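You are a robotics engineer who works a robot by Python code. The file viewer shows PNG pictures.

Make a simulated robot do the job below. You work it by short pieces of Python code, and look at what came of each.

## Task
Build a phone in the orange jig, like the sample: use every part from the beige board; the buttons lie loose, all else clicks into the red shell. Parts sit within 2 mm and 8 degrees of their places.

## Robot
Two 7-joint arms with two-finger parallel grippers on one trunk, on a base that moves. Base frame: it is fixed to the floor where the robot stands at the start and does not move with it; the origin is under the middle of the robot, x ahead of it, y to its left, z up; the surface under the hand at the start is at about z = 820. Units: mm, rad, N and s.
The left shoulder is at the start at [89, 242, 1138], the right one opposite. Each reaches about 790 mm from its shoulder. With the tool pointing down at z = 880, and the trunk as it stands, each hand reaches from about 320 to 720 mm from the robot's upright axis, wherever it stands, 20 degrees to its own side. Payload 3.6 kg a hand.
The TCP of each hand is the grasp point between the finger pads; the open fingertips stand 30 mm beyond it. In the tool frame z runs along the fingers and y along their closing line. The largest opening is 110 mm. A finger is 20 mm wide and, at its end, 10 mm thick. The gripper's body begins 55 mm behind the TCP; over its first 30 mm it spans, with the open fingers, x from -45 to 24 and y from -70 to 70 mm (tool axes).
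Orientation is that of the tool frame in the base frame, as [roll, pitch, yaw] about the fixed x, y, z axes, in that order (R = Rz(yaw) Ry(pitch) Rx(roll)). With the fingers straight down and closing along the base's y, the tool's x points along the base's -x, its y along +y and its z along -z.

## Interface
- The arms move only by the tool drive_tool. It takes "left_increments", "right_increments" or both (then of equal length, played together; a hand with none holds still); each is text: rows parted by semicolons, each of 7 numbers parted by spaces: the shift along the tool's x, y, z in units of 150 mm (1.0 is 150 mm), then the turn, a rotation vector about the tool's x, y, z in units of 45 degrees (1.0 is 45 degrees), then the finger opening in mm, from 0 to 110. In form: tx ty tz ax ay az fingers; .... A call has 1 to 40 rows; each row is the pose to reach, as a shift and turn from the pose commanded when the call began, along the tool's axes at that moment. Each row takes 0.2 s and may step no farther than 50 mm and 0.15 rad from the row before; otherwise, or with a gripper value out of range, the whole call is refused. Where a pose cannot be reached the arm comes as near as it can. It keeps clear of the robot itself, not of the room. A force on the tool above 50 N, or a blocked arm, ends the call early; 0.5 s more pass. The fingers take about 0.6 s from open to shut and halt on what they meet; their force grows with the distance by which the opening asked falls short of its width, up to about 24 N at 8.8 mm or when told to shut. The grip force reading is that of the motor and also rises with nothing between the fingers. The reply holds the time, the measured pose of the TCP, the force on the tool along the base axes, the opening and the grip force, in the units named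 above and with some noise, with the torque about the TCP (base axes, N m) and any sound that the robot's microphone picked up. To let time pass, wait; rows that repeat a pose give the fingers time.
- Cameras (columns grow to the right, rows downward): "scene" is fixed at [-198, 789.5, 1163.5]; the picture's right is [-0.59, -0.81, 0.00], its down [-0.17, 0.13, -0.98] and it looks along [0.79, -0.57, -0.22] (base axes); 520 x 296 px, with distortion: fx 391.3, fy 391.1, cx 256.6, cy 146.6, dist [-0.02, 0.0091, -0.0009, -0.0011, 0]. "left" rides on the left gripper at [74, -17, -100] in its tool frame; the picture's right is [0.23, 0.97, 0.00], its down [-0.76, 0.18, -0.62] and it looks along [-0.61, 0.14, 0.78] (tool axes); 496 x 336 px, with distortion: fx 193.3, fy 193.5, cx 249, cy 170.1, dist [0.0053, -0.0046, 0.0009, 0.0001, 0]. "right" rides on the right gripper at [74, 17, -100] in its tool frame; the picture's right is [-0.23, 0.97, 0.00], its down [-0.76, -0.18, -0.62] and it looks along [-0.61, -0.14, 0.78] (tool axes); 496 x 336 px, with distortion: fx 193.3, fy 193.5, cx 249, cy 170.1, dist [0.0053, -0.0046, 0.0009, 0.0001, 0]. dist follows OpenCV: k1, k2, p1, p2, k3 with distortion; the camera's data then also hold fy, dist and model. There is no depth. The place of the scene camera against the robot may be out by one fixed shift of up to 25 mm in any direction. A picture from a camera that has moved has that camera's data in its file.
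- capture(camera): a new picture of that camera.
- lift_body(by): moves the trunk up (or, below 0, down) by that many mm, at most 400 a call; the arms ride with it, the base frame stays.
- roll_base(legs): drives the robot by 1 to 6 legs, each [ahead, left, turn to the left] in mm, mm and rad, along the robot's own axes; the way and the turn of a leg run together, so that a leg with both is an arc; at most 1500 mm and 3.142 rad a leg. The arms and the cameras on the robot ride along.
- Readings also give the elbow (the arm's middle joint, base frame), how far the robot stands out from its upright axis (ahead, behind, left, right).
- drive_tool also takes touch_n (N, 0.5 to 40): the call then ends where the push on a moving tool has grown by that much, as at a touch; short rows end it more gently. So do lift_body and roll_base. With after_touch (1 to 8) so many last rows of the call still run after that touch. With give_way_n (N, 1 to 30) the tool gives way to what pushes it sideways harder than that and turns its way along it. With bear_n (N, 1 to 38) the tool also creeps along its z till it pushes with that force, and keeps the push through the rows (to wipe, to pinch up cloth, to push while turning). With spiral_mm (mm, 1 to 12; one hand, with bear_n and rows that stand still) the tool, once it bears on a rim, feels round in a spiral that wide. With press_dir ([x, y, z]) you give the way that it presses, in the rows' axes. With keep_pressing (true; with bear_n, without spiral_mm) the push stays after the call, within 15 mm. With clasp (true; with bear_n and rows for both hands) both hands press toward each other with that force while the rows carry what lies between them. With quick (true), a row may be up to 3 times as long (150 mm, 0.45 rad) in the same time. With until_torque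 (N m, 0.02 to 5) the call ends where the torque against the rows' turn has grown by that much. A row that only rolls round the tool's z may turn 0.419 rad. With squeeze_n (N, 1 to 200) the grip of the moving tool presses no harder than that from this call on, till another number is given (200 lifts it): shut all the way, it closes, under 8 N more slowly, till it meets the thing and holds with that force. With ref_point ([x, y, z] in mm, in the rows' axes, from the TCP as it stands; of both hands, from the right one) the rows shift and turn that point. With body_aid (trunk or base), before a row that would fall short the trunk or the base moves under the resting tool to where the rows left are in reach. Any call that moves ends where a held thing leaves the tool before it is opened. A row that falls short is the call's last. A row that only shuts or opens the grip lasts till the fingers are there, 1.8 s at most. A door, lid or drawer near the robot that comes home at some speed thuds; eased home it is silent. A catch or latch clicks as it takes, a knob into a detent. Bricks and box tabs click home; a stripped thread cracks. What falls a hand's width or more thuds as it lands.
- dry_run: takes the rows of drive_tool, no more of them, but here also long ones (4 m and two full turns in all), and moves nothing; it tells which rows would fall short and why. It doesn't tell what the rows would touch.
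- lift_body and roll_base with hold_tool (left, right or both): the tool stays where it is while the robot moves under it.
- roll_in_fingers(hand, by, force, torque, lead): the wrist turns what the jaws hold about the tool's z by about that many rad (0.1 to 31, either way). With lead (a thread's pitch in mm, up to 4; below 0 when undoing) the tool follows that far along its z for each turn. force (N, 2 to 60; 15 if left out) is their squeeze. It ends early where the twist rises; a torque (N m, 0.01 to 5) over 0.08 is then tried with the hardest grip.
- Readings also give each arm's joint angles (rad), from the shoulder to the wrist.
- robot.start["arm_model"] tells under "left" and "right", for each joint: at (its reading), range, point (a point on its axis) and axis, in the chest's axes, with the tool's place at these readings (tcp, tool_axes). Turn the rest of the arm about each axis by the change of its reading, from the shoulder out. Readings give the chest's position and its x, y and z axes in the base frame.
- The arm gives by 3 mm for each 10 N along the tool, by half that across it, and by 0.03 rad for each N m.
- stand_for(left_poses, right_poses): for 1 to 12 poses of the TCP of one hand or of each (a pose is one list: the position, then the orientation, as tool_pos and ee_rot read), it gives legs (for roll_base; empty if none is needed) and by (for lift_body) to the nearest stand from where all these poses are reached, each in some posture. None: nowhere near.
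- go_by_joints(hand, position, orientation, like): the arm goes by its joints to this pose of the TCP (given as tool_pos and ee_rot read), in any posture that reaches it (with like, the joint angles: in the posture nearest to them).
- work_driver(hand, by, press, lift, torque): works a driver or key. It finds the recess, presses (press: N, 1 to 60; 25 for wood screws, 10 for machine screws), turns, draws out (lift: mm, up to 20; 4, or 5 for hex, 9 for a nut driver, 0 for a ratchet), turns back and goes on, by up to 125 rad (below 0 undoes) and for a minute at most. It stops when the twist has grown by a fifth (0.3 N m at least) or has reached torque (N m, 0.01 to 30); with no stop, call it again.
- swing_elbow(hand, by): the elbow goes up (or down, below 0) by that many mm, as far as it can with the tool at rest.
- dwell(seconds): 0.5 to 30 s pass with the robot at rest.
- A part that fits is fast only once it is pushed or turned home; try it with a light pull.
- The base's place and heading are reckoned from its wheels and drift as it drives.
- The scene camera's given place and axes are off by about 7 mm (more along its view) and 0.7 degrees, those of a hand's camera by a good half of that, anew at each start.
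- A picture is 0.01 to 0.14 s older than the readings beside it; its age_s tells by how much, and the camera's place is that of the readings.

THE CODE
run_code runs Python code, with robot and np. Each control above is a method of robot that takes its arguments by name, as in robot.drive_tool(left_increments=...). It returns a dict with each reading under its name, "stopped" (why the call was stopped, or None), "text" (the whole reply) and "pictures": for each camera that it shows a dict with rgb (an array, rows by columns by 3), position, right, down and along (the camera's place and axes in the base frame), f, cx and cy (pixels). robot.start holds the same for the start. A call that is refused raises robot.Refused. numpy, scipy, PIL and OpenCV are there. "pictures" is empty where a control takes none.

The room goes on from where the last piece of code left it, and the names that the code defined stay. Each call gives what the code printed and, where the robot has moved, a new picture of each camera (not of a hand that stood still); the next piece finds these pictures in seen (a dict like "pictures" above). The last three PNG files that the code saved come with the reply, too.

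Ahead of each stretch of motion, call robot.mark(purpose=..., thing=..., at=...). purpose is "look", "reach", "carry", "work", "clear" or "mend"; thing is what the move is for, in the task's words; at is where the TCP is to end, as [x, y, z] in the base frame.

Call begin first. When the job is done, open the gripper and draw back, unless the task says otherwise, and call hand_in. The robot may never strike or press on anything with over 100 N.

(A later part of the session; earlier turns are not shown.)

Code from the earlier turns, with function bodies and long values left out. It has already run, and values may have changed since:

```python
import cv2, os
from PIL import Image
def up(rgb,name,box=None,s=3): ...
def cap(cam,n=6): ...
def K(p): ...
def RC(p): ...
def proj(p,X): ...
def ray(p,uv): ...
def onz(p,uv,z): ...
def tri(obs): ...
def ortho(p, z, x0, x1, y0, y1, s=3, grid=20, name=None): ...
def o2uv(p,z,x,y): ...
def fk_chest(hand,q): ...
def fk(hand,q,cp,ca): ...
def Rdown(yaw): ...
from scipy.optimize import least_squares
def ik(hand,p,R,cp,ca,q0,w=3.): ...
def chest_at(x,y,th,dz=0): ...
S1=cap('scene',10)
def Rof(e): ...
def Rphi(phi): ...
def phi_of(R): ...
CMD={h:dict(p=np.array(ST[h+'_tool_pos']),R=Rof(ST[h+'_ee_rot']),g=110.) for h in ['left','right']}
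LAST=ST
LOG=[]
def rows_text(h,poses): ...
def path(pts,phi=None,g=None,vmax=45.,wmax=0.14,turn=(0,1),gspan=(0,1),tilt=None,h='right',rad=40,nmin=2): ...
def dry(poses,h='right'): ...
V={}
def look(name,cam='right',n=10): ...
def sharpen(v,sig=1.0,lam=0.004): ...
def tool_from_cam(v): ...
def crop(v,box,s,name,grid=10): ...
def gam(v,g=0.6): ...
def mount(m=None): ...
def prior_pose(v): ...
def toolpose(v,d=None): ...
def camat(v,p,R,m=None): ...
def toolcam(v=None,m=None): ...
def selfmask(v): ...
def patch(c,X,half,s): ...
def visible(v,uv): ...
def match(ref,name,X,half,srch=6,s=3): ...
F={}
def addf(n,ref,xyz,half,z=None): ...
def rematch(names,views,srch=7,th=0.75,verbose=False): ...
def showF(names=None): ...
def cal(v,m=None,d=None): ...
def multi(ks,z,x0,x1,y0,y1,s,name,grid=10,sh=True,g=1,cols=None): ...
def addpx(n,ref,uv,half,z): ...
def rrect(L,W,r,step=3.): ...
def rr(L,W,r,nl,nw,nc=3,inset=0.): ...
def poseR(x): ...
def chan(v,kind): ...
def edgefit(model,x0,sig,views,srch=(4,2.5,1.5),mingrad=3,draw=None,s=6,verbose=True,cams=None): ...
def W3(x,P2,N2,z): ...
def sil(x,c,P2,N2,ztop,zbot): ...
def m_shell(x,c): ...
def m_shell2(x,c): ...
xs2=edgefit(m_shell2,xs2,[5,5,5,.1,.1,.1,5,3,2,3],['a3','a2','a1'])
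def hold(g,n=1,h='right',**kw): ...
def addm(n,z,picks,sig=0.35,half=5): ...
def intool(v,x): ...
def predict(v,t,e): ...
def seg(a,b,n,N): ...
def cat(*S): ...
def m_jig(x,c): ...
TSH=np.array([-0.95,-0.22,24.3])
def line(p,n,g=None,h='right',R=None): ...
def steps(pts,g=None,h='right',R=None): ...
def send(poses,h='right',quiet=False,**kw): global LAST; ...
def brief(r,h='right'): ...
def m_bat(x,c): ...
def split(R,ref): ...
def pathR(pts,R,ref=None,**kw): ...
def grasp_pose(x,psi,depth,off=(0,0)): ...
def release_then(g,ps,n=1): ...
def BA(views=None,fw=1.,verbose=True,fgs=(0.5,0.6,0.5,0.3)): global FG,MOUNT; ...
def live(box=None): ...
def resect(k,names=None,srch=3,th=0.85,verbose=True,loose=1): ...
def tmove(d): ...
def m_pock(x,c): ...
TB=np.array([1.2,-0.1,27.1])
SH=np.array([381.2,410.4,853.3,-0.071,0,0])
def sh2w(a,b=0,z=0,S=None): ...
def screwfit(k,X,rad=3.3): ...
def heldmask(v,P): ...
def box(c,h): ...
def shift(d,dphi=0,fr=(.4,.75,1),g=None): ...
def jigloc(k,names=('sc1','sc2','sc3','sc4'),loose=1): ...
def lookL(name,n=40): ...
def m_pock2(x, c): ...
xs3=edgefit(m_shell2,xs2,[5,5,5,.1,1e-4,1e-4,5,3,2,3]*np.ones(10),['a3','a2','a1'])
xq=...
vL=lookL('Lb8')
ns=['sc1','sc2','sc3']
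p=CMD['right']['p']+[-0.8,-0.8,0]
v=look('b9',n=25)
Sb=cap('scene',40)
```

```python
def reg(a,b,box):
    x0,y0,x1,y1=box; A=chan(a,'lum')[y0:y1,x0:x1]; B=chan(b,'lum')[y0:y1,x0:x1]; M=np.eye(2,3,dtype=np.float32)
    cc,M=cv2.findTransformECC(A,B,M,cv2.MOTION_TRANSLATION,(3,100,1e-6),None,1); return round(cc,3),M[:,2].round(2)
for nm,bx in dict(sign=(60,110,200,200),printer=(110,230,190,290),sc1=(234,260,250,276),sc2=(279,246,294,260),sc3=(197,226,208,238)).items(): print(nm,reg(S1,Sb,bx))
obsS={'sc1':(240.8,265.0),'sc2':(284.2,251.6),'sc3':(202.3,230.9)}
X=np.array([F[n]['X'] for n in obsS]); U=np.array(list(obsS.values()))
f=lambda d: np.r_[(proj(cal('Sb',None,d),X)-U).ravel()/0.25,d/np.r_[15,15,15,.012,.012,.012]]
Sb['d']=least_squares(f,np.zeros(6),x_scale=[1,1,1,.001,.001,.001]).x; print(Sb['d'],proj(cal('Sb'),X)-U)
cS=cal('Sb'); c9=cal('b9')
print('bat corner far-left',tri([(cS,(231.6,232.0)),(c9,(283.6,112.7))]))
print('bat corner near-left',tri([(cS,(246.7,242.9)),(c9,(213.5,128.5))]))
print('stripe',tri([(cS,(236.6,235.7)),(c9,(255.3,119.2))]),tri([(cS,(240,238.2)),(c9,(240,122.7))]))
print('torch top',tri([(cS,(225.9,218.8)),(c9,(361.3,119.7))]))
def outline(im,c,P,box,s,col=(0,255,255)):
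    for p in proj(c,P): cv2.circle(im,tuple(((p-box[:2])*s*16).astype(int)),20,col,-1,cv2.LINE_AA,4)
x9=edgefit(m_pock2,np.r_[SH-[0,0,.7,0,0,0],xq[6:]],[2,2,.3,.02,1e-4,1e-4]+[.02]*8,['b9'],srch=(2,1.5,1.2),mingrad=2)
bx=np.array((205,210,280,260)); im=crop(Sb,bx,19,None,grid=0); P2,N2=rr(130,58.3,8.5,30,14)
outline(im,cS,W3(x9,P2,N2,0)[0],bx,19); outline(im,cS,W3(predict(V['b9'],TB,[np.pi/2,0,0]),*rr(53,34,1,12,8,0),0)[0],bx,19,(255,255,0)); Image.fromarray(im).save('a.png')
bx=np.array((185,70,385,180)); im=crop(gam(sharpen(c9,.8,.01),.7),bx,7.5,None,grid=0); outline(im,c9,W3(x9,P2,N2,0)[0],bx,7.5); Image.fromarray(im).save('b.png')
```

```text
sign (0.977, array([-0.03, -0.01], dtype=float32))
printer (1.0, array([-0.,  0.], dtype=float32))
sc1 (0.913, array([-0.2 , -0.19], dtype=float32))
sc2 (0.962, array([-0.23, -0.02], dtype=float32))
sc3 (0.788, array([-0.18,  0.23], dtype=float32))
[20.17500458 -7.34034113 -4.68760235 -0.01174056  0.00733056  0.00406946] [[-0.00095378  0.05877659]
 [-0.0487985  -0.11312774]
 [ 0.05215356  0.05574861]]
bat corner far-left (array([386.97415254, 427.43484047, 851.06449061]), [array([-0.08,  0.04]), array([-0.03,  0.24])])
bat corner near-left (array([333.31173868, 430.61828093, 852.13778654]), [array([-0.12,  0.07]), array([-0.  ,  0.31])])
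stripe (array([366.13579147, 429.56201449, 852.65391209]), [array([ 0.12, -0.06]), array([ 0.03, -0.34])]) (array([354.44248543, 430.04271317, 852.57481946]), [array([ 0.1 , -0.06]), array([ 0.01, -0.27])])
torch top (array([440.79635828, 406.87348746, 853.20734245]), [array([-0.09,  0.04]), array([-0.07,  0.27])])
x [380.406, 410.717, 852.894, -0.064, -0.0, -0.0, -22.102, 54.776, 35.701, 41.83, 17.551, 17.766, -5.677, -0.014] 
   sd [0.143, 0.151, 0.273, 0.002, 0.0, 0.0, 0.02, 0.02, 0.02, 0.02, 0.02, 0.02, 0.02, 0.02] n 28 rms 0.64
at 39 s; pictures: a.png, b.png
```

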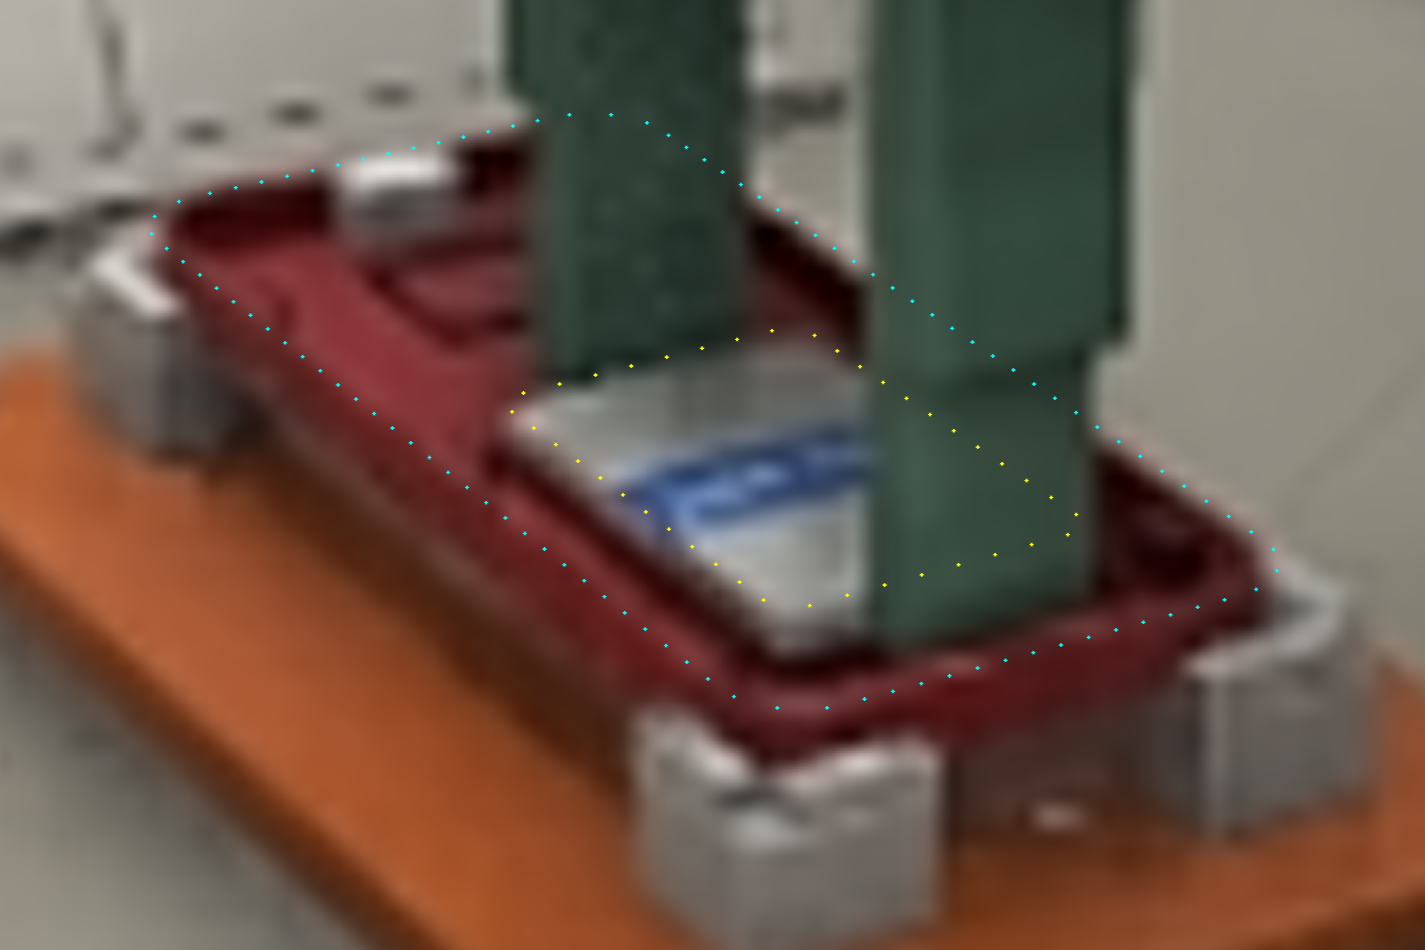

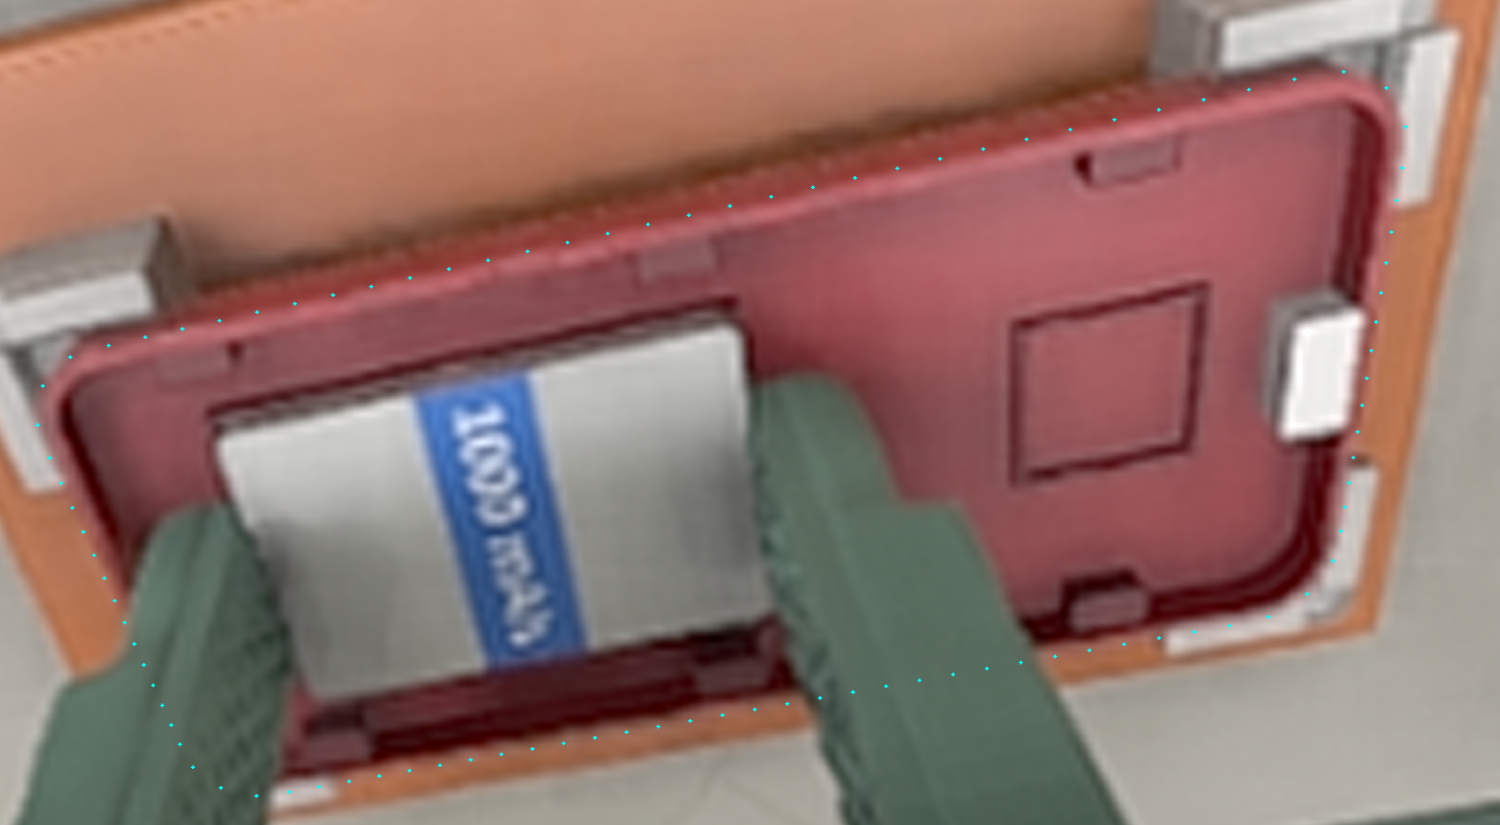

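```python
def shortho(k,S,z,a0,a1,b0,b1,s,g=0.7,grid=5):
    c=cal(k); c=gam(sharpen(c,0.8,0.008),g) if c['cam']=='right' else gam(c,g); R=poseR(S); q=dict(c); q['position']=R.T@(c['position']-S[:3]); q['right'],q['down'],q['along']=RC(c)@R
    return ortho(q,z,a0,a1,b0,b1,s,grid)
SB=np.r_[xs3[:4],0,0]
xj2=predict(V['j2'],TSH+[0,0,.5],[0.001,0,0])
xj2=edgefit(m_pock2,np.r_[xj2,xq[6:]],[2,2,.3,.02,.003,.003]+[.02]*8,['j2'],srch=(2,1.5,1.2),mingrad=2)
x4=edgefit(m_pock2,np.r_[SH-[0,0,.5,0,0,0],xq[6:]],[2,2,.3,.02,1e-4,1e-4]+[.02]*8,['b4'],srch=(2,1.5,1.2),mingrad=2)
ims=[shortho(k,S,-1,25,70,-32,32,11.5) for k,S in [('a1',SB),('a3',SB),('b4',x4),('b9',x9)]]
Image.fromarray(np.vstack([np.hstack(ims[:2]),np.hstack(ims[2:])])).save('a.png')
for k,S in [('a1',SB),('a3',SB),('b4',x4),('b9',x9)]: print(k,poseR(S).T@(cal(k)['position']-S[:3]))
```

```text
x [382.555, 407.965, 880.236, -0.052, 0.003, 0.0, -22.1, 54.779, 35.697, 41.827, 17.547, 17.766, -5.679, -0.015] 
   sd [0.09, 0.059, 0.178, 0.002, 0.002, 0.003, 0.02, 0.02, 0.02, 0.02, 0.02, 0.02, 0.02, 0.02] n 52 rms 0.47
x [380.154, 410.196, 852.671, -0.064, -0.0, -0.0, -22.101, 54.774, 35.701, 41.829, 17.547, 17.766, -5.679, -0.019] 
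   sd [0.091, 0.116, 0.234, 0.002, 0.0, 0.0, 0.02, 0.02, 0.02, 0.02, 0.02, 0.02, 0.02, 0.02] n 30 rms 0.39
a1 [-16.66116222 -14.0712185  266.96564087]
a3 [-78.66112893  15.8378188  131.32058494]
b4 [ -6.28884245  74.81077546 153.68760064]
b9 [ -7.31361054  77.58973417 134.14050063]
at 39 s; pictures: a.png
```

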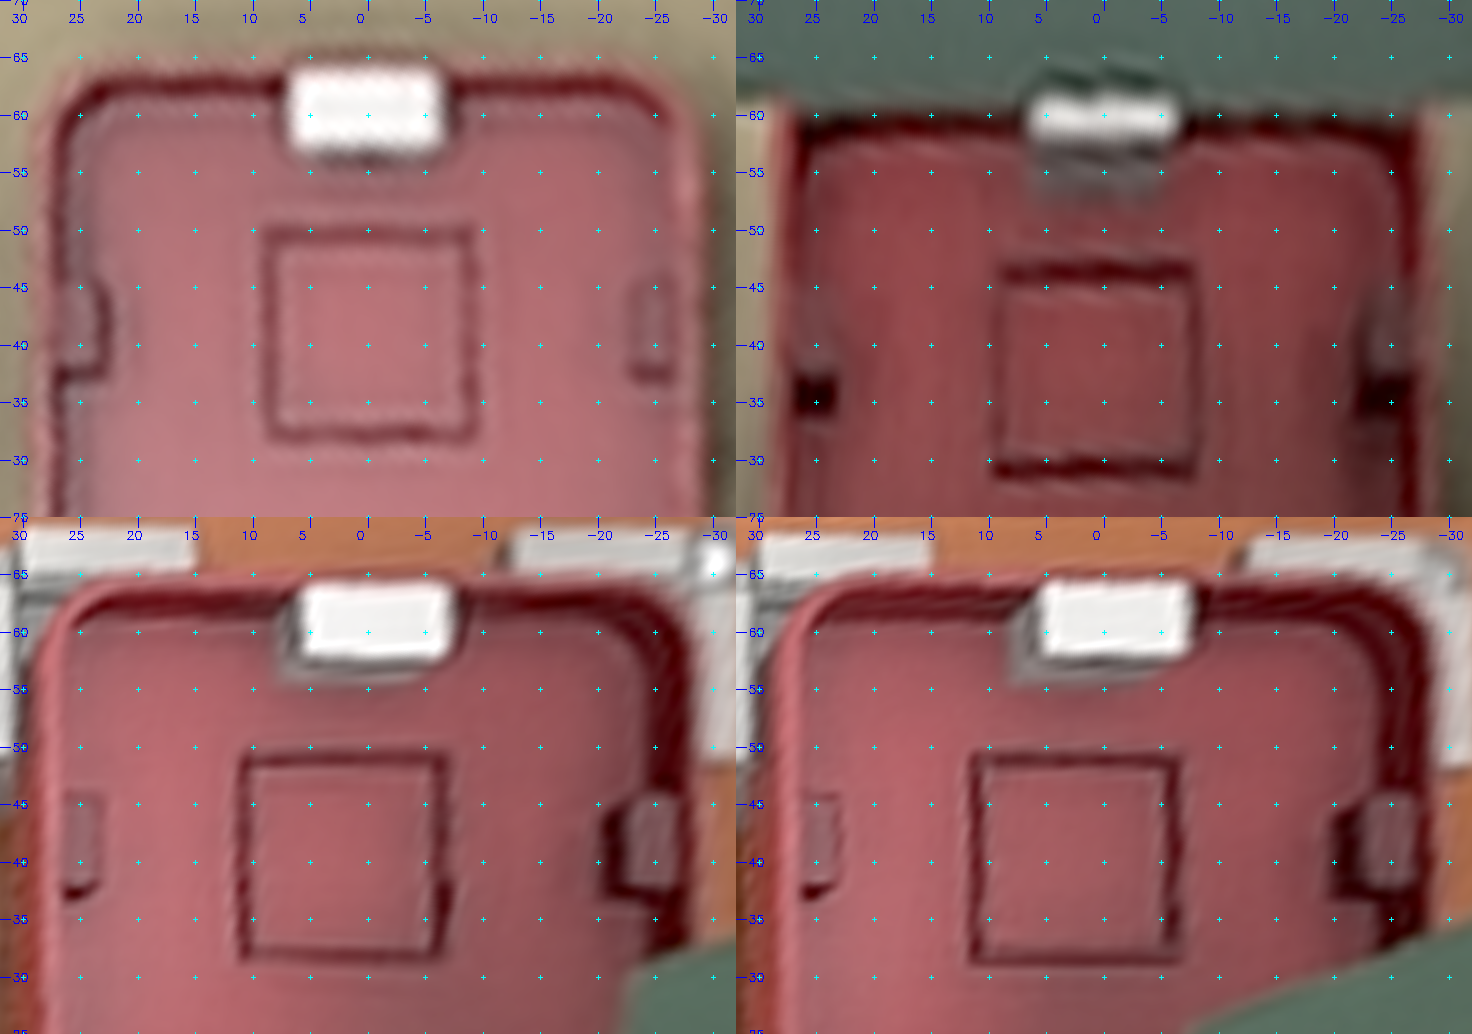

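```python
robot.mark(purpose="work",thing="battery",at=[359.5,412.5,883])
p=CMD['right']['p'].copy()
r=send(steps([p+[0,0,1.5],p+[0,0,3.2]]))
v=look('b10',n=25); jigloc('b10',['sc1','sc3'],loose=3)
print('speaker pocket moved px',reg(V['b9'],v,(312,100,352,140)),'battery',reg(V['b9'],v,(225,118,280,158)),'screw',reg(V['b9'],v,(372,32,390,50)))
crop(gam(sharpen(v,0.8,0.01),0.7),(185,75,395,185),7,'a.png')
```

```text
t=39.8 pos [359.9, 413.3, 880.0] cmd [359.9 413.3 883.1] phi -92.9 zaxis [-0.0007 -0.002 ] F [-0.5, -1.6, 16.0] M [0.04, -0.05, -0.08] open 52.3 grip 23.7 q [1.64, -0.14, -1.68, 1.58, -2.25, 1.78, -0.24]
jigloc ['sc1', 'sc3'] [-0.75 -0.87  0.53] [-0.0001 -0.     -0.0017] res [[-0.02, -0.0], [0.01, 0.02]] tool [359.51 411.7  880.53]
speaker pocket moved px (0.999, array([-0.  , -0.03], dtype=float32)) battery (1.0, array([ 0., -0.], dtype=float32)) screw (0.999, array([ 0.01, -0.02], dtype=float32))
at 40 s; pictures: scene, a.png
```

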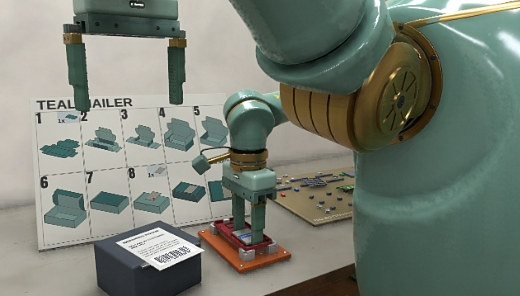

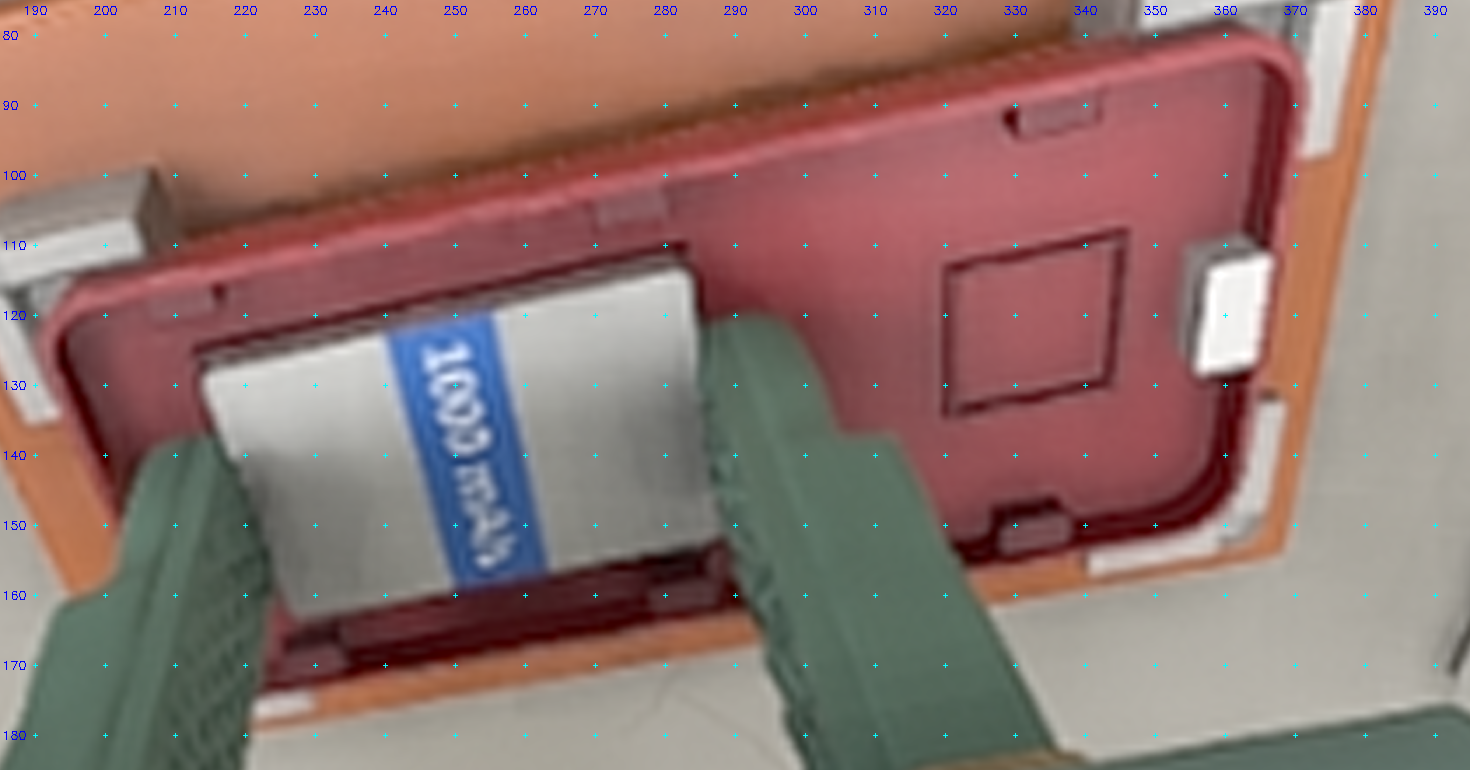

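```python
CMD['right']['p'][2]=873.0
p=CMD['right']['p'].copy()
r=send(steps([p+[0,0,4],p+[0,0,7.5],p+[0,0,10.2]]))
v=look('b10',n=25); jigloc('b10',['sc1','sc3'],loose=3)
print('speaker pocket moved px',reg(V['b9'],v,(312,100,352,140)),'battery',reg(V['b9'],v,(225,118,280,158)),'screw',reg(V['b9'],v,(368,28,392,52)))
crop(gam(sharpen(v,0.8,0.01),0.7),(185,75,395,185),7,'a.png')
```

```text
t=40.7 pos [361.3, 412.7, 885.5] cmd [359.9 413.3 883.2] phi -92.9 zaxis [-0.0039 -0.0058] F [-0.2, 0.7, -0.5] M [0.02, 0.01, 0.03] open 52.3 grip 23.5 q [1.65, -0.14, -1.68, 1.58, -2.24, 1.79, -0.24]
jigloc ['sc1', 'sc3'] [-0.4 -0.6  0.4] [-0.      0.0001 -0.0001] res [[-0.01, 0.01], [0.01, 0.0]] tool [361.07 411.4  885.4 ]
Traceback (most recent call last):
  File "code42", line 6, in <module>
    print('speaker pocket moved px',reg(V['b9'],v,(312,100,352,140)),'battery',reg(V['b9'],v,(225,118,280,158)),'screw',reg(V['b9'],v,(368,28,392,52)))
                                                                                                                        ~~~^^^^^^^^^^^^^^^^^^^^^^^^^^^
  File "code39", line 4, in reg
    cc,M=cv2.findTransformECC(A,B,M,cv2.MOTION_TRANSLATION,(3,100,1e-6),None,1); return round(cc,3),M[:,2].round(2)
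         ~~~~~~~~~~~~~~~~~~~~^^^^^^^^^^^^^^^^^^^^^^^^^^^^^^^^^^^^^^^^^^^^^^^^^^
cv2.error: OpenCV(4.12.0) /io/opencv/modules/video/src/ecc.cpp:589: error: (-7:Iterations do not converge) The algorithm stopped before its convergence. The correlation is going to be minimized. Images may be uncorrelated or non-overlapped in function 'findTransformECC'
at 41 s; pictures: scene, right
```

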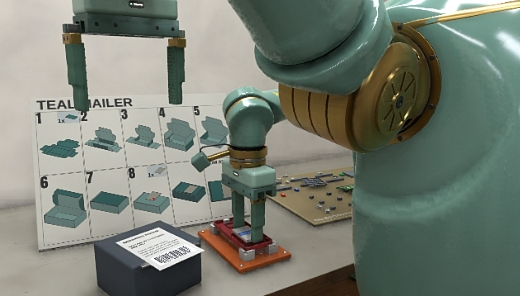

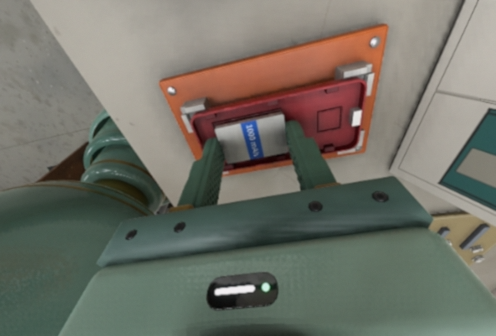

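```python
print('speaker pocket moved px',reg(V['b9'],v,(312,100,352,140)),'battery',reg(V['b9'],v,(225,118,280,158)))
crop(gam(sharpen(v,0.8,0.01),0.7),(185,75,395,185),7,'a.png')
v['mask']=heldmask(v,box(TB+[0,0,2.5],(17,26.5,2.5)))
x10=edgefit(m_pock2,np.r_[x9[:6],xq[6:]],[2,2,.3,.02,1e-4,1e-4]+[.02]*8,['b10'],srch=(2,1.5,1.2),mingrad=2)
print(predict(v,TB+[0,0,.8],[np.pi/2-0.003,0,0]),sh2w(-22.1,0,0,x10))
```

```text
speaker pocket moved px (0.936, array([-3.87, -2.21], dtype=float32)) battery (0.984, array([-0.06, -0.31], dtype=float32))
x [380.537, 410.569, 852.921, -0.063, -0.0, -0.0, -22.101, 54.776, 35.701, 41.829, 17.548, 17.767, -5.678, -0.017] 
   sd [0.124, 0.152, 0.288, 0.002, 0.0, 0.0, 0.02, 0.02, 0.02, 0.02, 0.02, 0.02, 0.02, 0.02] n 25 rms 0.31
[360.92341357 412.4405696  857.49525591  -0.05355671   0.00354049  -0.00593191] [358.48121433 411.96666502 852.92069456]
at 41 s; pictures: a.png
```

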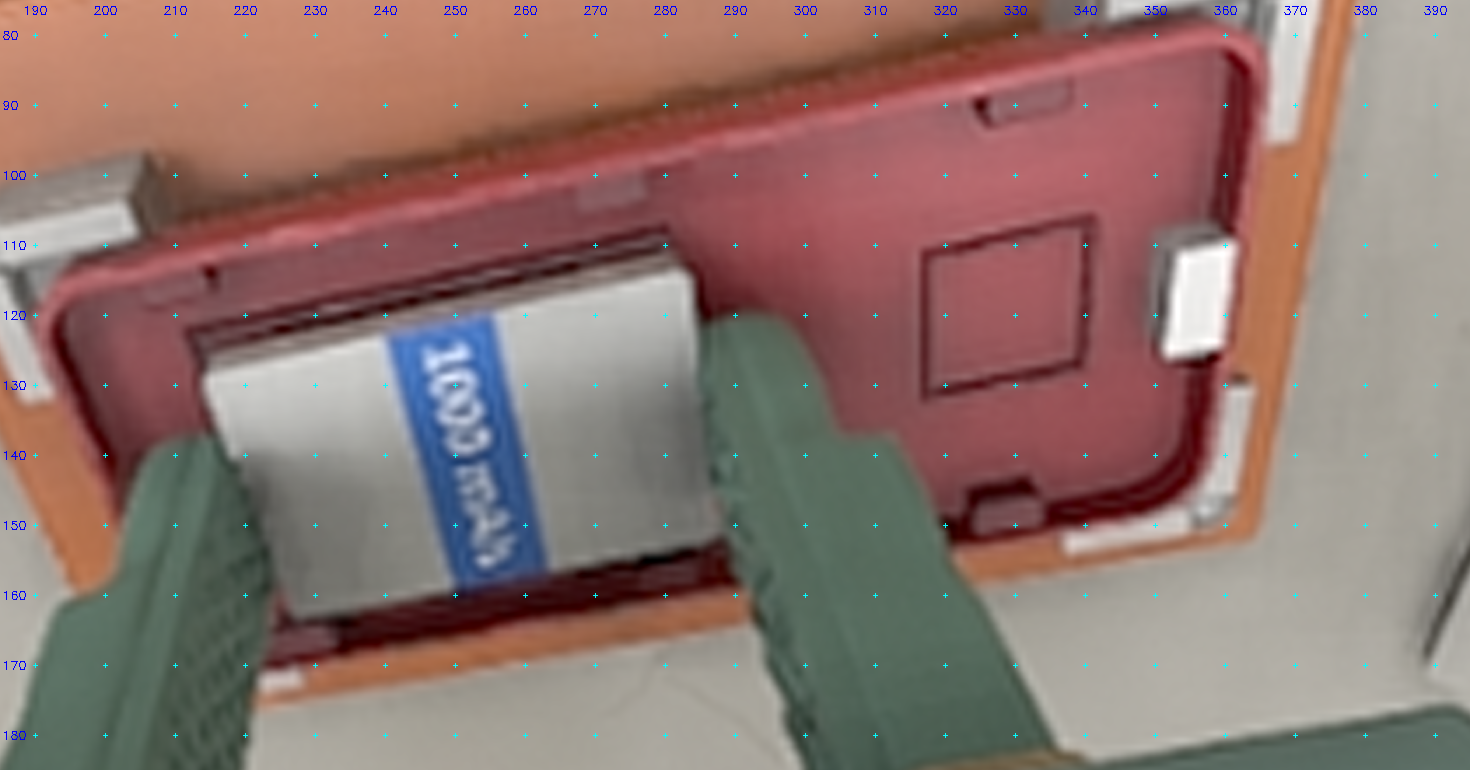

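```python
TB=np.array([1.0,-0.1,27.6])
def batcheck(k,loose=2):
    v=look(k,n=30); jigloc(k,['sc1','sc3'],loose=loose)
    v['mask']=heldmask(v,box(TB+[0,0,2.],(17,26.5,2.)))
    x=edgefit(m_pock2,np.r_[x10[:6],xq[6:]],[.5,.5,.2,.005,1e-4,1e-4]+[.02]*8,[k],srch=(1.5,1.2),mingrad=2,verbose=False)
    b=predict(v,TB,[np.pi/2-0.002,0,0]); print('battery in shell frame',(poseR(x).T@(b[:3]-x[:3])-[-22.1,0,0]).round(2),'yaw',round(b[3]-x[3],4),'tilt',b[4:].round(4),'shell',x[:4].round(3))
    crop(gam(sharpen(v,0.8,0.006),0.7),(200,100,300,175),13,'a.png',grid=5)
robot.mark(purpose="mend",thing="battery",at=[358.4,410.4,882])
r=send(shift([-2.4,-1.2,-2.6],-0.009,fr=(.6,1))); batcheck('b11')
```

```text
t=41.4 pos [359.0, 412.0, 882.4] cmd [357.5 412.1 880.6] phi -93.3 zaxis [-0.0039 -0.0048] F [1.6, -0.3, -0.9] M [0.01, -0.03, -0.01] open 52.3 grip 23.8 q [1.64, -0.14, -1.68, 1.59, -2.24, 1.79, -0.22]
jigloc ['sc1', 'sc3'] [-0.63 -1.    0.1 ] [-0.0004 -0.     -0.0022] res [[-0.02, -0.03], [0.0, 0.05]] tool [357.61 410.29 882.1 ]
battery in shell frame [-0.08 -0.13  1.54] yaw 0.0031 tilt [ 0.0032 -0.0049] shell [379.612 409.87  852.95   -0.064]
at 41 s; pictures: scene, right, a.png
```

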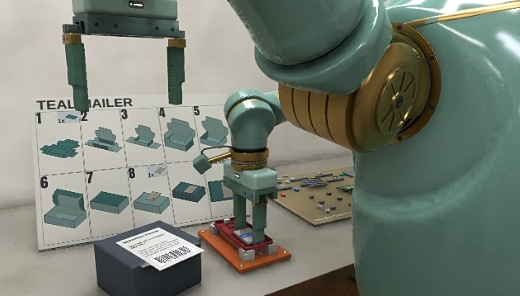

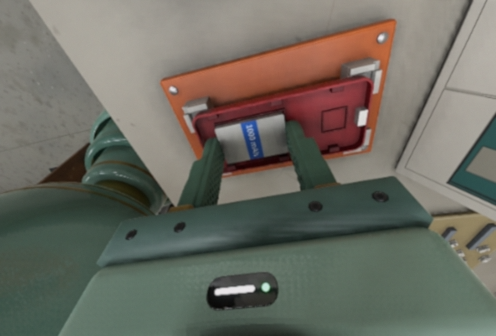

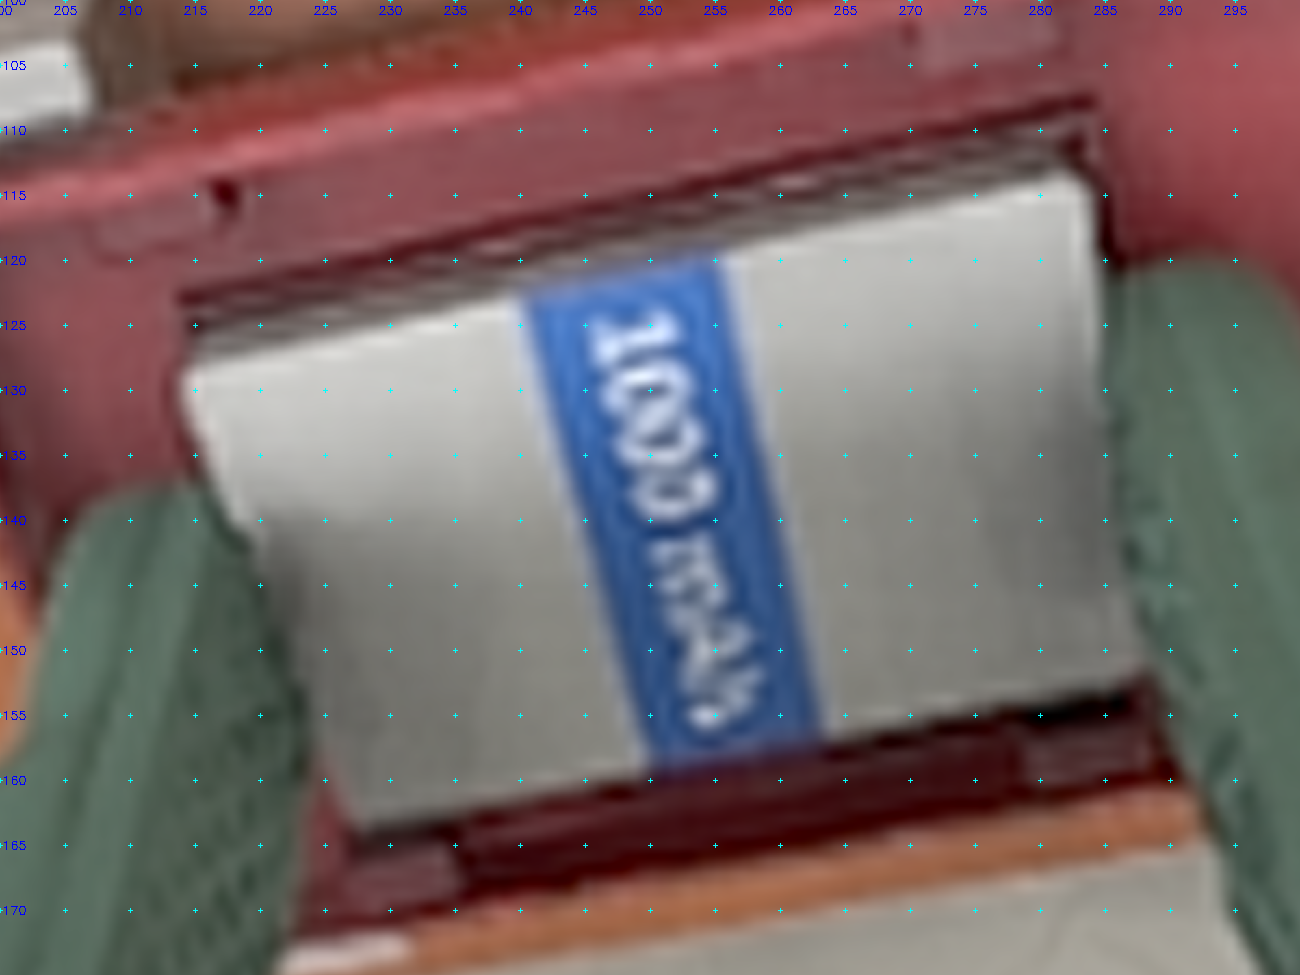

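```python
robot.mark(purpose="work",thing="battery",at=[358.4,411,882])
c=CMD['right']; p=c['p']+[0.4,0,-1.0]; R=c['R']
ps=[(p,R,0),(p,R,57),(p,R,57),(p+[0,0,5],R,57),(p+[0,0,10],R,57)]
r=send(ps); v=look('b12',n=25); jigloc('b12',['sc1','sc3'],loose=2)
crop(gam(sharpen(v,0.8,0.006),0.7),(185,75,395,185),7,'a.png')
x12=edgefit(m_pock2,np.r_[x10[:6],xq[6:]],[.5,.5,.2,.005,1e-4,1e-4]+[.02]*8,['b12'],srch=(1.5,1.2),mingrad=2)
xb12=edgefit(m_bat,np.r_[sh2w(-22,0,-1.3,x12),x12[3],0,0,53.3,34.35],[1,.5,1.5,.02,.02,.02,.05,.05],['b12'],mingrad=6,srch=(1.5,1.2))
print(poseR(x12).T@(xb12[:3]-x12[:3]))
```

```text
t=43.3 pos [360.3, 408.8, 892.5] cmd [357.9 412.1 889.6] phi -93.3 zaxis [-0.0038 -0.0038] F [-0.8, 0.1, 0.1] M [0.0, -0.04, -0.01] open 57.1 grip 0.1 q [1.66, -0.13, -1.67, 1.6, -2.23, 1.8, -0.23]
jigloc ['sc1', 'sc3'] [-1.15 -0.06  0.31] [ 0.0002  0.0004 -0.0021] res [[-0.05, -0.03], [0.01, 0.05]] tool [359.1  409.02 892.03]
x [379.949, 410.197, 852.807, -0.066, 0.0, -0.0, -22.096, 54.778, 35.7, 41.823, 17.548, 17.765, -5.68, -0.016] 
   sd [0.1, 0.106, 0.188, 0.002, 0.0, 0.0, 0.02, 0.02, 0.02, 0.02, 0.02, 0.02, 0.02, 0.02] n 32 rms 0.72
x [357.913, 411.988, 852.782, -0.073, 0.001, -0.01, 53.305, 34.355] 
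   sd [0.107, 0.211, 0.423, 0.008, 0.015, 0.008, 0.05, 0.05] n 31 rms 0.39
[-22.10664487   0.34285005  -0.02472974]
at 43 s; pictures: scene, right, a.png
```

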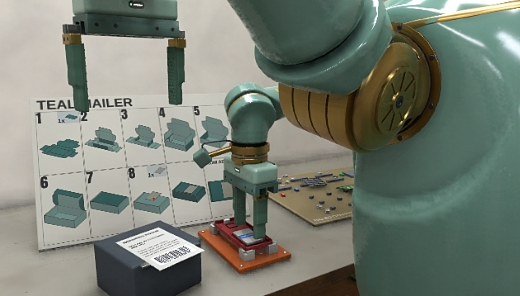

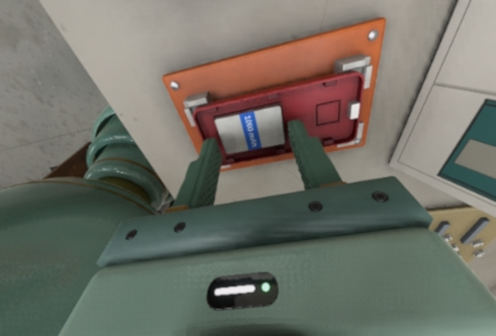

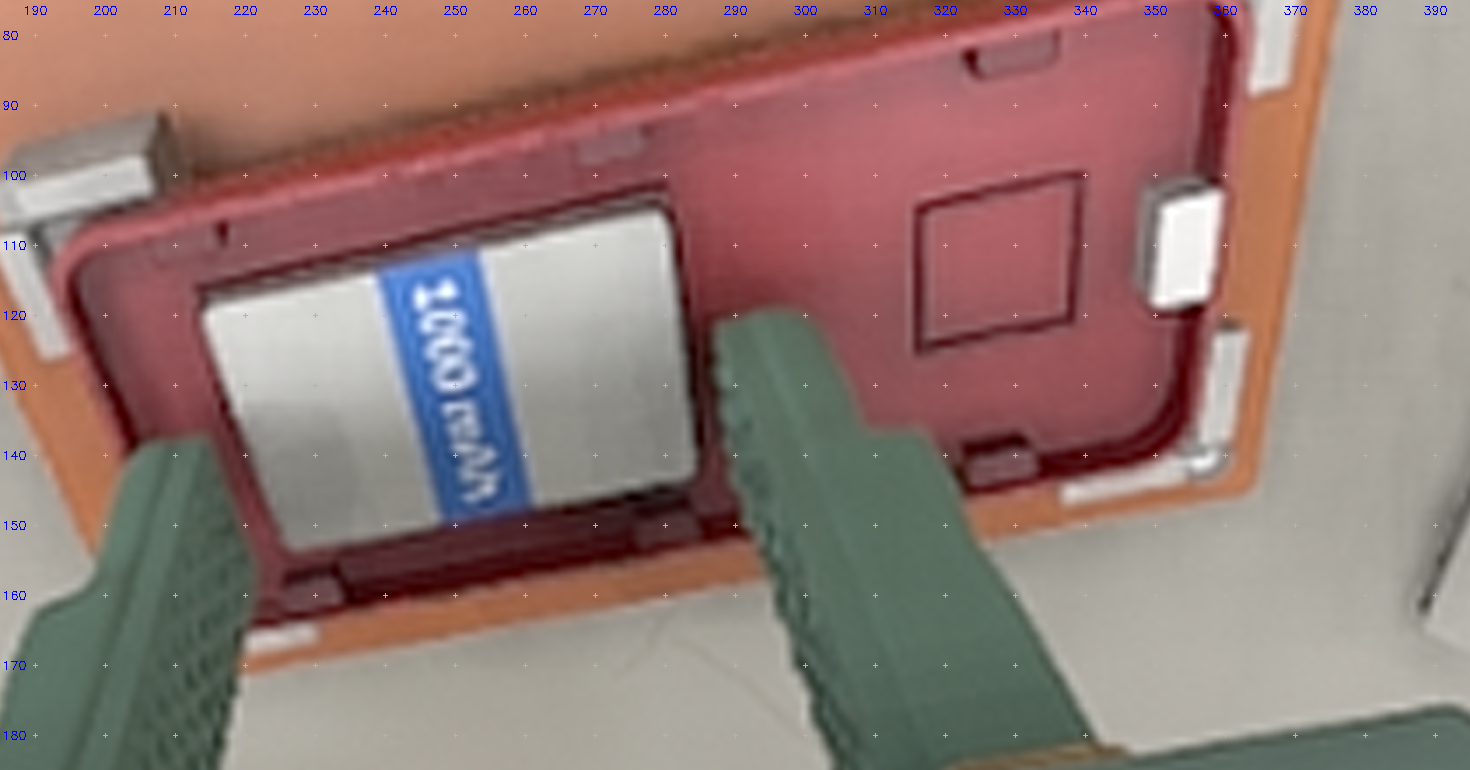

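```python
robot.mark(purpose="work",thing="battery",at=[358,412,881])
c=CMD['right']; p=c['p']+[-0.8,2.5,0]; R=c['R']
ps=[(c['p']+[-0.4,1.2,0],R,28),(p,R,0),(p+[0,0,-1.5],R,0)]+[(p+[0,0,-z],R,0) for z in (3.5,5.5,7,8.5,10,11.5,13,14.5,16)]
r=send(ps,touch_n=3,squeeze_n=10); v=look('b13',n=20); jigloc('b13',['sc1','sc3'],loose=2); Sa=cap('scene',30)
r=send(steps([CMD['right']['p']]*6),bear_n=22); v=look('b14',n=20); jigloc('b14',['sc1','sc3'],loose=2); Sc=cap('scene',30)
crop(gam(sharpen(v,0.8,0.006),0.7),(185,75,395,185),7,'a.png')
```

```text
t=45.6 pos [357.4, 414.8, 883.0] cmd [357.1 414.6 883. ] phi -93.4 zaxis [ 0.0014 -0.0041] F [-0.6, -0.3, 0.1] M [-0.03, 0.01, 0.0] open 11.1 grip 0.0 q [1.64, -0.15, -1.68, 1.58, -2.24, 1.78, -0.22]
    ['heard: snap', "stopped in row 9 (right hand): the force on the tool changed by as much as was asked; the commanded pose now lies on the row's line, as far along as the tool got"]
jigloc ['sc1', 'sc3'] [-0.44 -1.15  0.35] [-0.0003 -0.0001 -0.0012] res [[-0.02, 0.0], [0.01, 0.04]] tool [356.76 412.76 883.  ]
t=47.2 pos [357.1, 414.3, 882.8] cmd [357.1 414.3 882.8] phi -93.4 zaxis [ 0.0026 -0.0002] F [2.4, -0.3, 21.8] M [-0.04, -0.01, -0.04] open 0.1 grip 11.2 q [1.64, -0.15, -1.69, 1.58, -2.24, 1.78, -0.22]
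    ['right_mean force: [1.68, -0.75, 18.93]']
jigloc ['sc1', 'sc3'] [-0.29 -0.66 -0.12] [-0.0004  0.     -0.0013] res [[0.0, -0.02], [-0.0, 0.03]] tool [356.86 412.62 882.7 ]
at 47 s; pictures: scene, right, a.png
```

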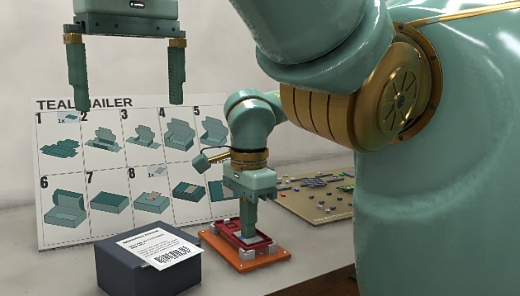

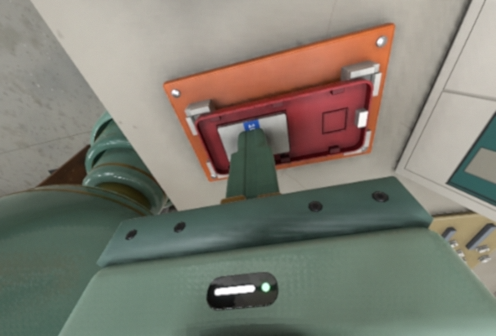

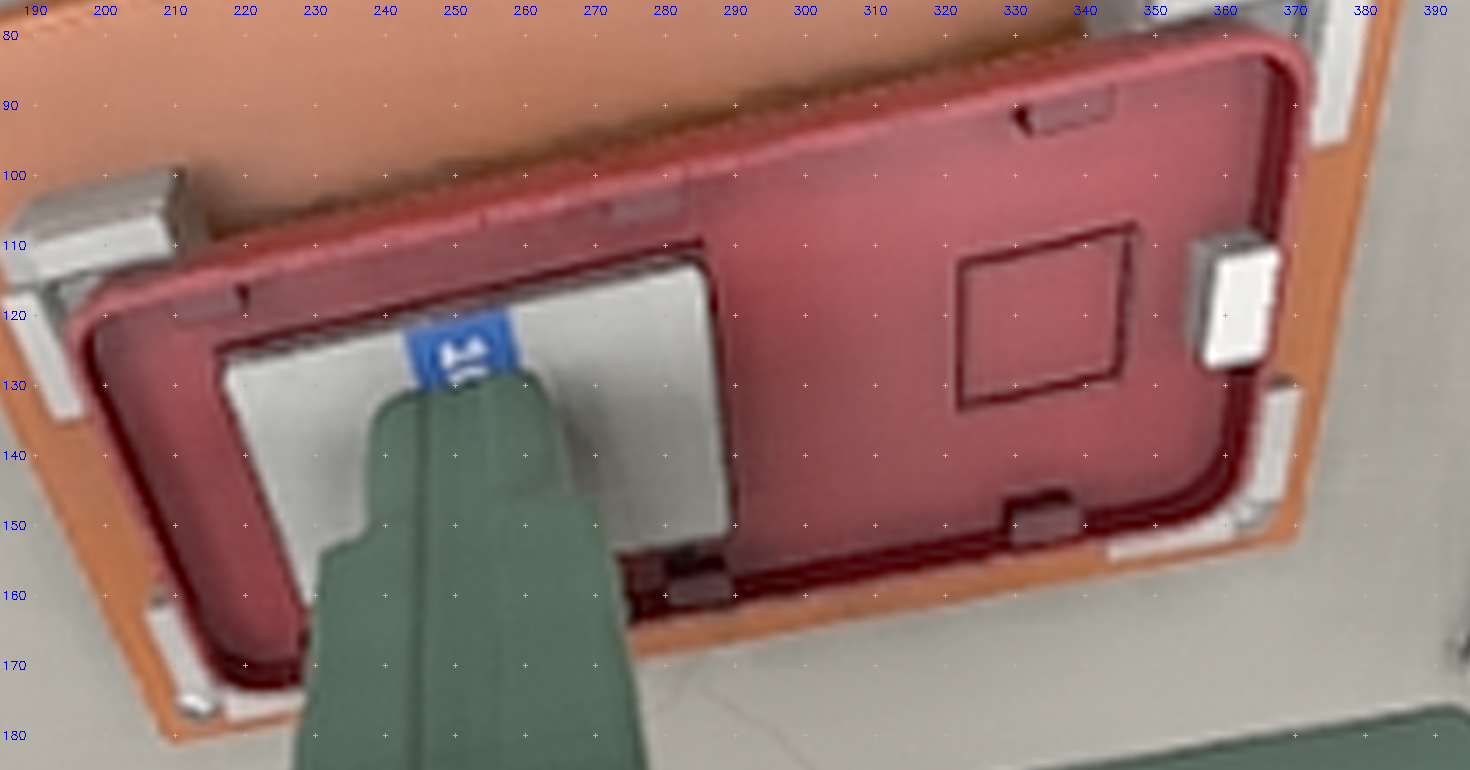

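```python
v=V['b14']; v['mask']=heldmask(v,box([0,0,-10],(12,19,41)))
x14=edgefit(m_pock2,np.r_[x12[:6],xq[6:]],[.5,.5,.5,.005,1e-4,1e-4]+[.02]*8,['b14'],srch=(1.5,1.2),mingrad=2)
xb14=edgefit(m_bat,np.r_[sh2w(-22,0,-1.3,x14),x14[3],0,0,53.3,34.35],[1,.5,1.5,.02,.002,.002,.05,.05],['b14'],mingrad=6,srch=(1.5,1.2))
print(poseR(x14).T@(xb14[:3]-x14[:3]),intool(v,xb14))
c=CMD['right']; c['p'][2]-=0.35*21.8; R=c['R']; p=c['p'].copy(); z0=882.8
robot.mark(purpose="work",thing="battery",at=[358,412,881.3])
q=p+[0.9,-0.6,0]
ps=[((p[0],p[1],z0+1),R,0),((q[0],q[1],z0+4),R,58),((q[0],q[1],z0+4),R,58),((q[0],q[1],z0+1.5),R,58),((q[0],q[1],z0-1.0),R,58)]
r=send(ps); v=look('b15',n=20); jigloc('b15',['sc1','sc3'],loose=2); print(intool(v,xb14))
```

```text
x [380.266, 409.715, 851.926, -0.066, 0.0, -0.0, -22.093, 54.78, 35.701, 41.821, 17.548, 17.766, -5.68, -0.014] 
   sd [0.105, 0.17, 0.329, 0.002, 0.0, 0.0, 0.02, 0.02, 0.02, 0.02, 0.02, 0.02, 0.02, 0.02] n 34 rms 0.68
x [357.965, 411.634, 851.18, -0.072, 0.0, -0.0, 53.304, 34.357] 
   sd [0.076, 0.193, 0.394, 0.004, 0.002, 0.002, 0.049, 0.05] n 24 rms 0.42
[-22.37871681   0.45429697  -0.74555974] (array([-0.91004285,  1.09090412, 31.52278804]), array([ 1.55896324,  0.002373  , -0.00003364]))
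t=48.7 pos [357.7, 412.2, 881.3] cmd [358.  413.7 881.8] phi -93.4 zaxis [-0.0049 -0.0047] F [0.4, -0.3, 3.1] M [0.08, -0.09, 0.02] open 58.2 grip 0.0 q [1.64, -0.14, -1.69, 1.58, -2.23, 1.78, -0.22]
jigloc ['sc1', 'sc3'] [-0.38 -0.2   0.19] [ 0.      0.0001 -0.0005] res [[-0.02, -0.0], [0.01, 0.01]] tool [357.57 411.59 881.01]
(array([ 0.21550933,  0.52866609, 29.82629266]), array([ 1.55815961, -0.00448963,  0.00483669]))
at 49 s; pictures: scene, right
```

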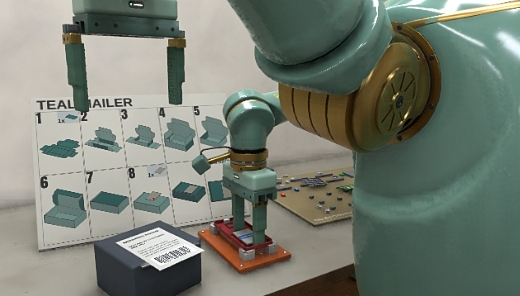

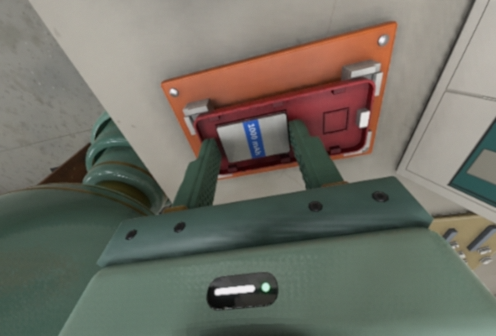

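```python
TIP=31.3
c=CMD['right']; R=c['R']; p=c['p']+[0,0,0.9]
r=send([(p,R,58),(p,R,0)],squeeze_n=14); 
if r['right_grasp_force']<8: r=hold(0)
va=look('b16',n=15)
r=send(steps([p+[0,0,1.2],p+[0,0,2.4]])); v=look('b17',n=15); jigloc('b16',['sc1','sc3'],loose=2); jigloc('b17',['sc1','sc3'],loose=2)
print('speaker pocket moved px',reg(va,v,(312,100,352,140)),'battery',reg(va,v,(225,118,280,158)))
Image.fromarray(np.vstack([crop(gam(x,0.7),(160,20,400,185),4,None,grid=20) for x in (va,v)])).save('a.png')
```

```text
t=49.3 pos [358.5, 412.8, 882.4] cmd [358.  413.7 882.7] phi -93.5 zaxis [-0.0059 -0.0056] F [-0.1, 0.2, 0.1] M [-0.03, 0.01, -0.01] open 52.5 grip 13.2 q [1.65, -0.15, -1.69, 1.58, -2.23, 1.78, -0.22]
t=50.5 pos [362.5, 412.7, 883.7] cmd [362.5 412.7 883.7] phi -93.6 zaxis [ 0.0043 -0.0043] F [6.0, -0.4, 1.6] M [0.04, -0.01, -0.02] open 37.9 grip 1.3 q [1.66, -0.14, -1.69, 1.58, -2.24, 1.78, -0.22]
    ['heard: pop', 'stopped in row 2 (right hand): the held thing left the tool; the commanded pose is now the measured one']
jigloc ['sc1', 'sc3'] [-0.13 -0.07 -0.02] [-0.0001 -0.0002 -0.0012] res [[-0.01, -0.02], [0.0, 0.02]] tool [358.51 412.3  882.1 ]
jigloc ['sc1', 'sc3'] [ 0.96 -1.9  -8.45] [-0.0058  0.0039  0.0071] res [[0.45, -0.02], [-0.36, -0.17]] tool [362.9  410.49 875.33]
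Traceback (most recent call last):
  File "code48", line 8, in <module>
    print('speaker pocket moved px',reg(va,v,(312,100,352,140)),'battery',reg(va,v,(225,118,280,158)))
                                    ~~~^^^^^^^^^^^^^^^^^^^^^^^^
  File "code39", line 4, in reg
    cc,M=cv2.findTransformECC(A,B,M,cv2.MOTION_TRANSLATION,(3,100,1e-6),None,1); return round(cc,3),M[:,2].round(2)
         ~~~~~~~~~~~~~~~~~~~~^^^^^^^^^^^^^^^^^^^^^^^^^^^^^^^^^^^^^^^^^^^^^^^^^^
cv2.error: OpenCV(4.12.0) /io/opencv/modules/video/src/ecc.cpp:589: error: (-7:Iterations do not converge) The algorithm stopped before its convergence. The correlation is going to be minimized. Images may be uncorrelated or non-overlapped in function 'findTransformECC'
at 52 s; pictures: scene, right
```

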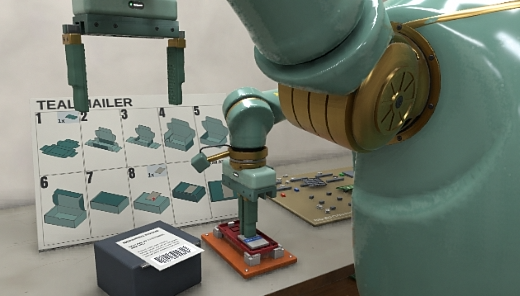

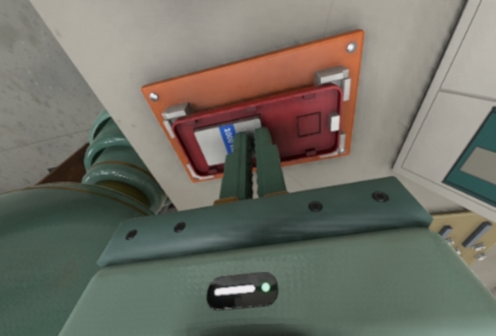

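```python
for n in ['sc1','sc3']: F[n]['obs'].pop('b17',None)
v=look('b18',n=30)
crop(gam(sharpen(v,0.8,0.006),0.7),(130,20,380,200),6,'a.png')
Sd=cap('scene',30); crop(Sd,(195,210,305,285),13,'b.png',grid=5)
crop(gam(cap('left',30),0.8),(80,0,170,125),8,'c.png',grid=5)
print(v['position'],V['b16']['position'])
```

```text
[380.3 486.  982.8] [381.  484.9 980.9]
at 52 s; pictures: a.png, b.png, c.png
```

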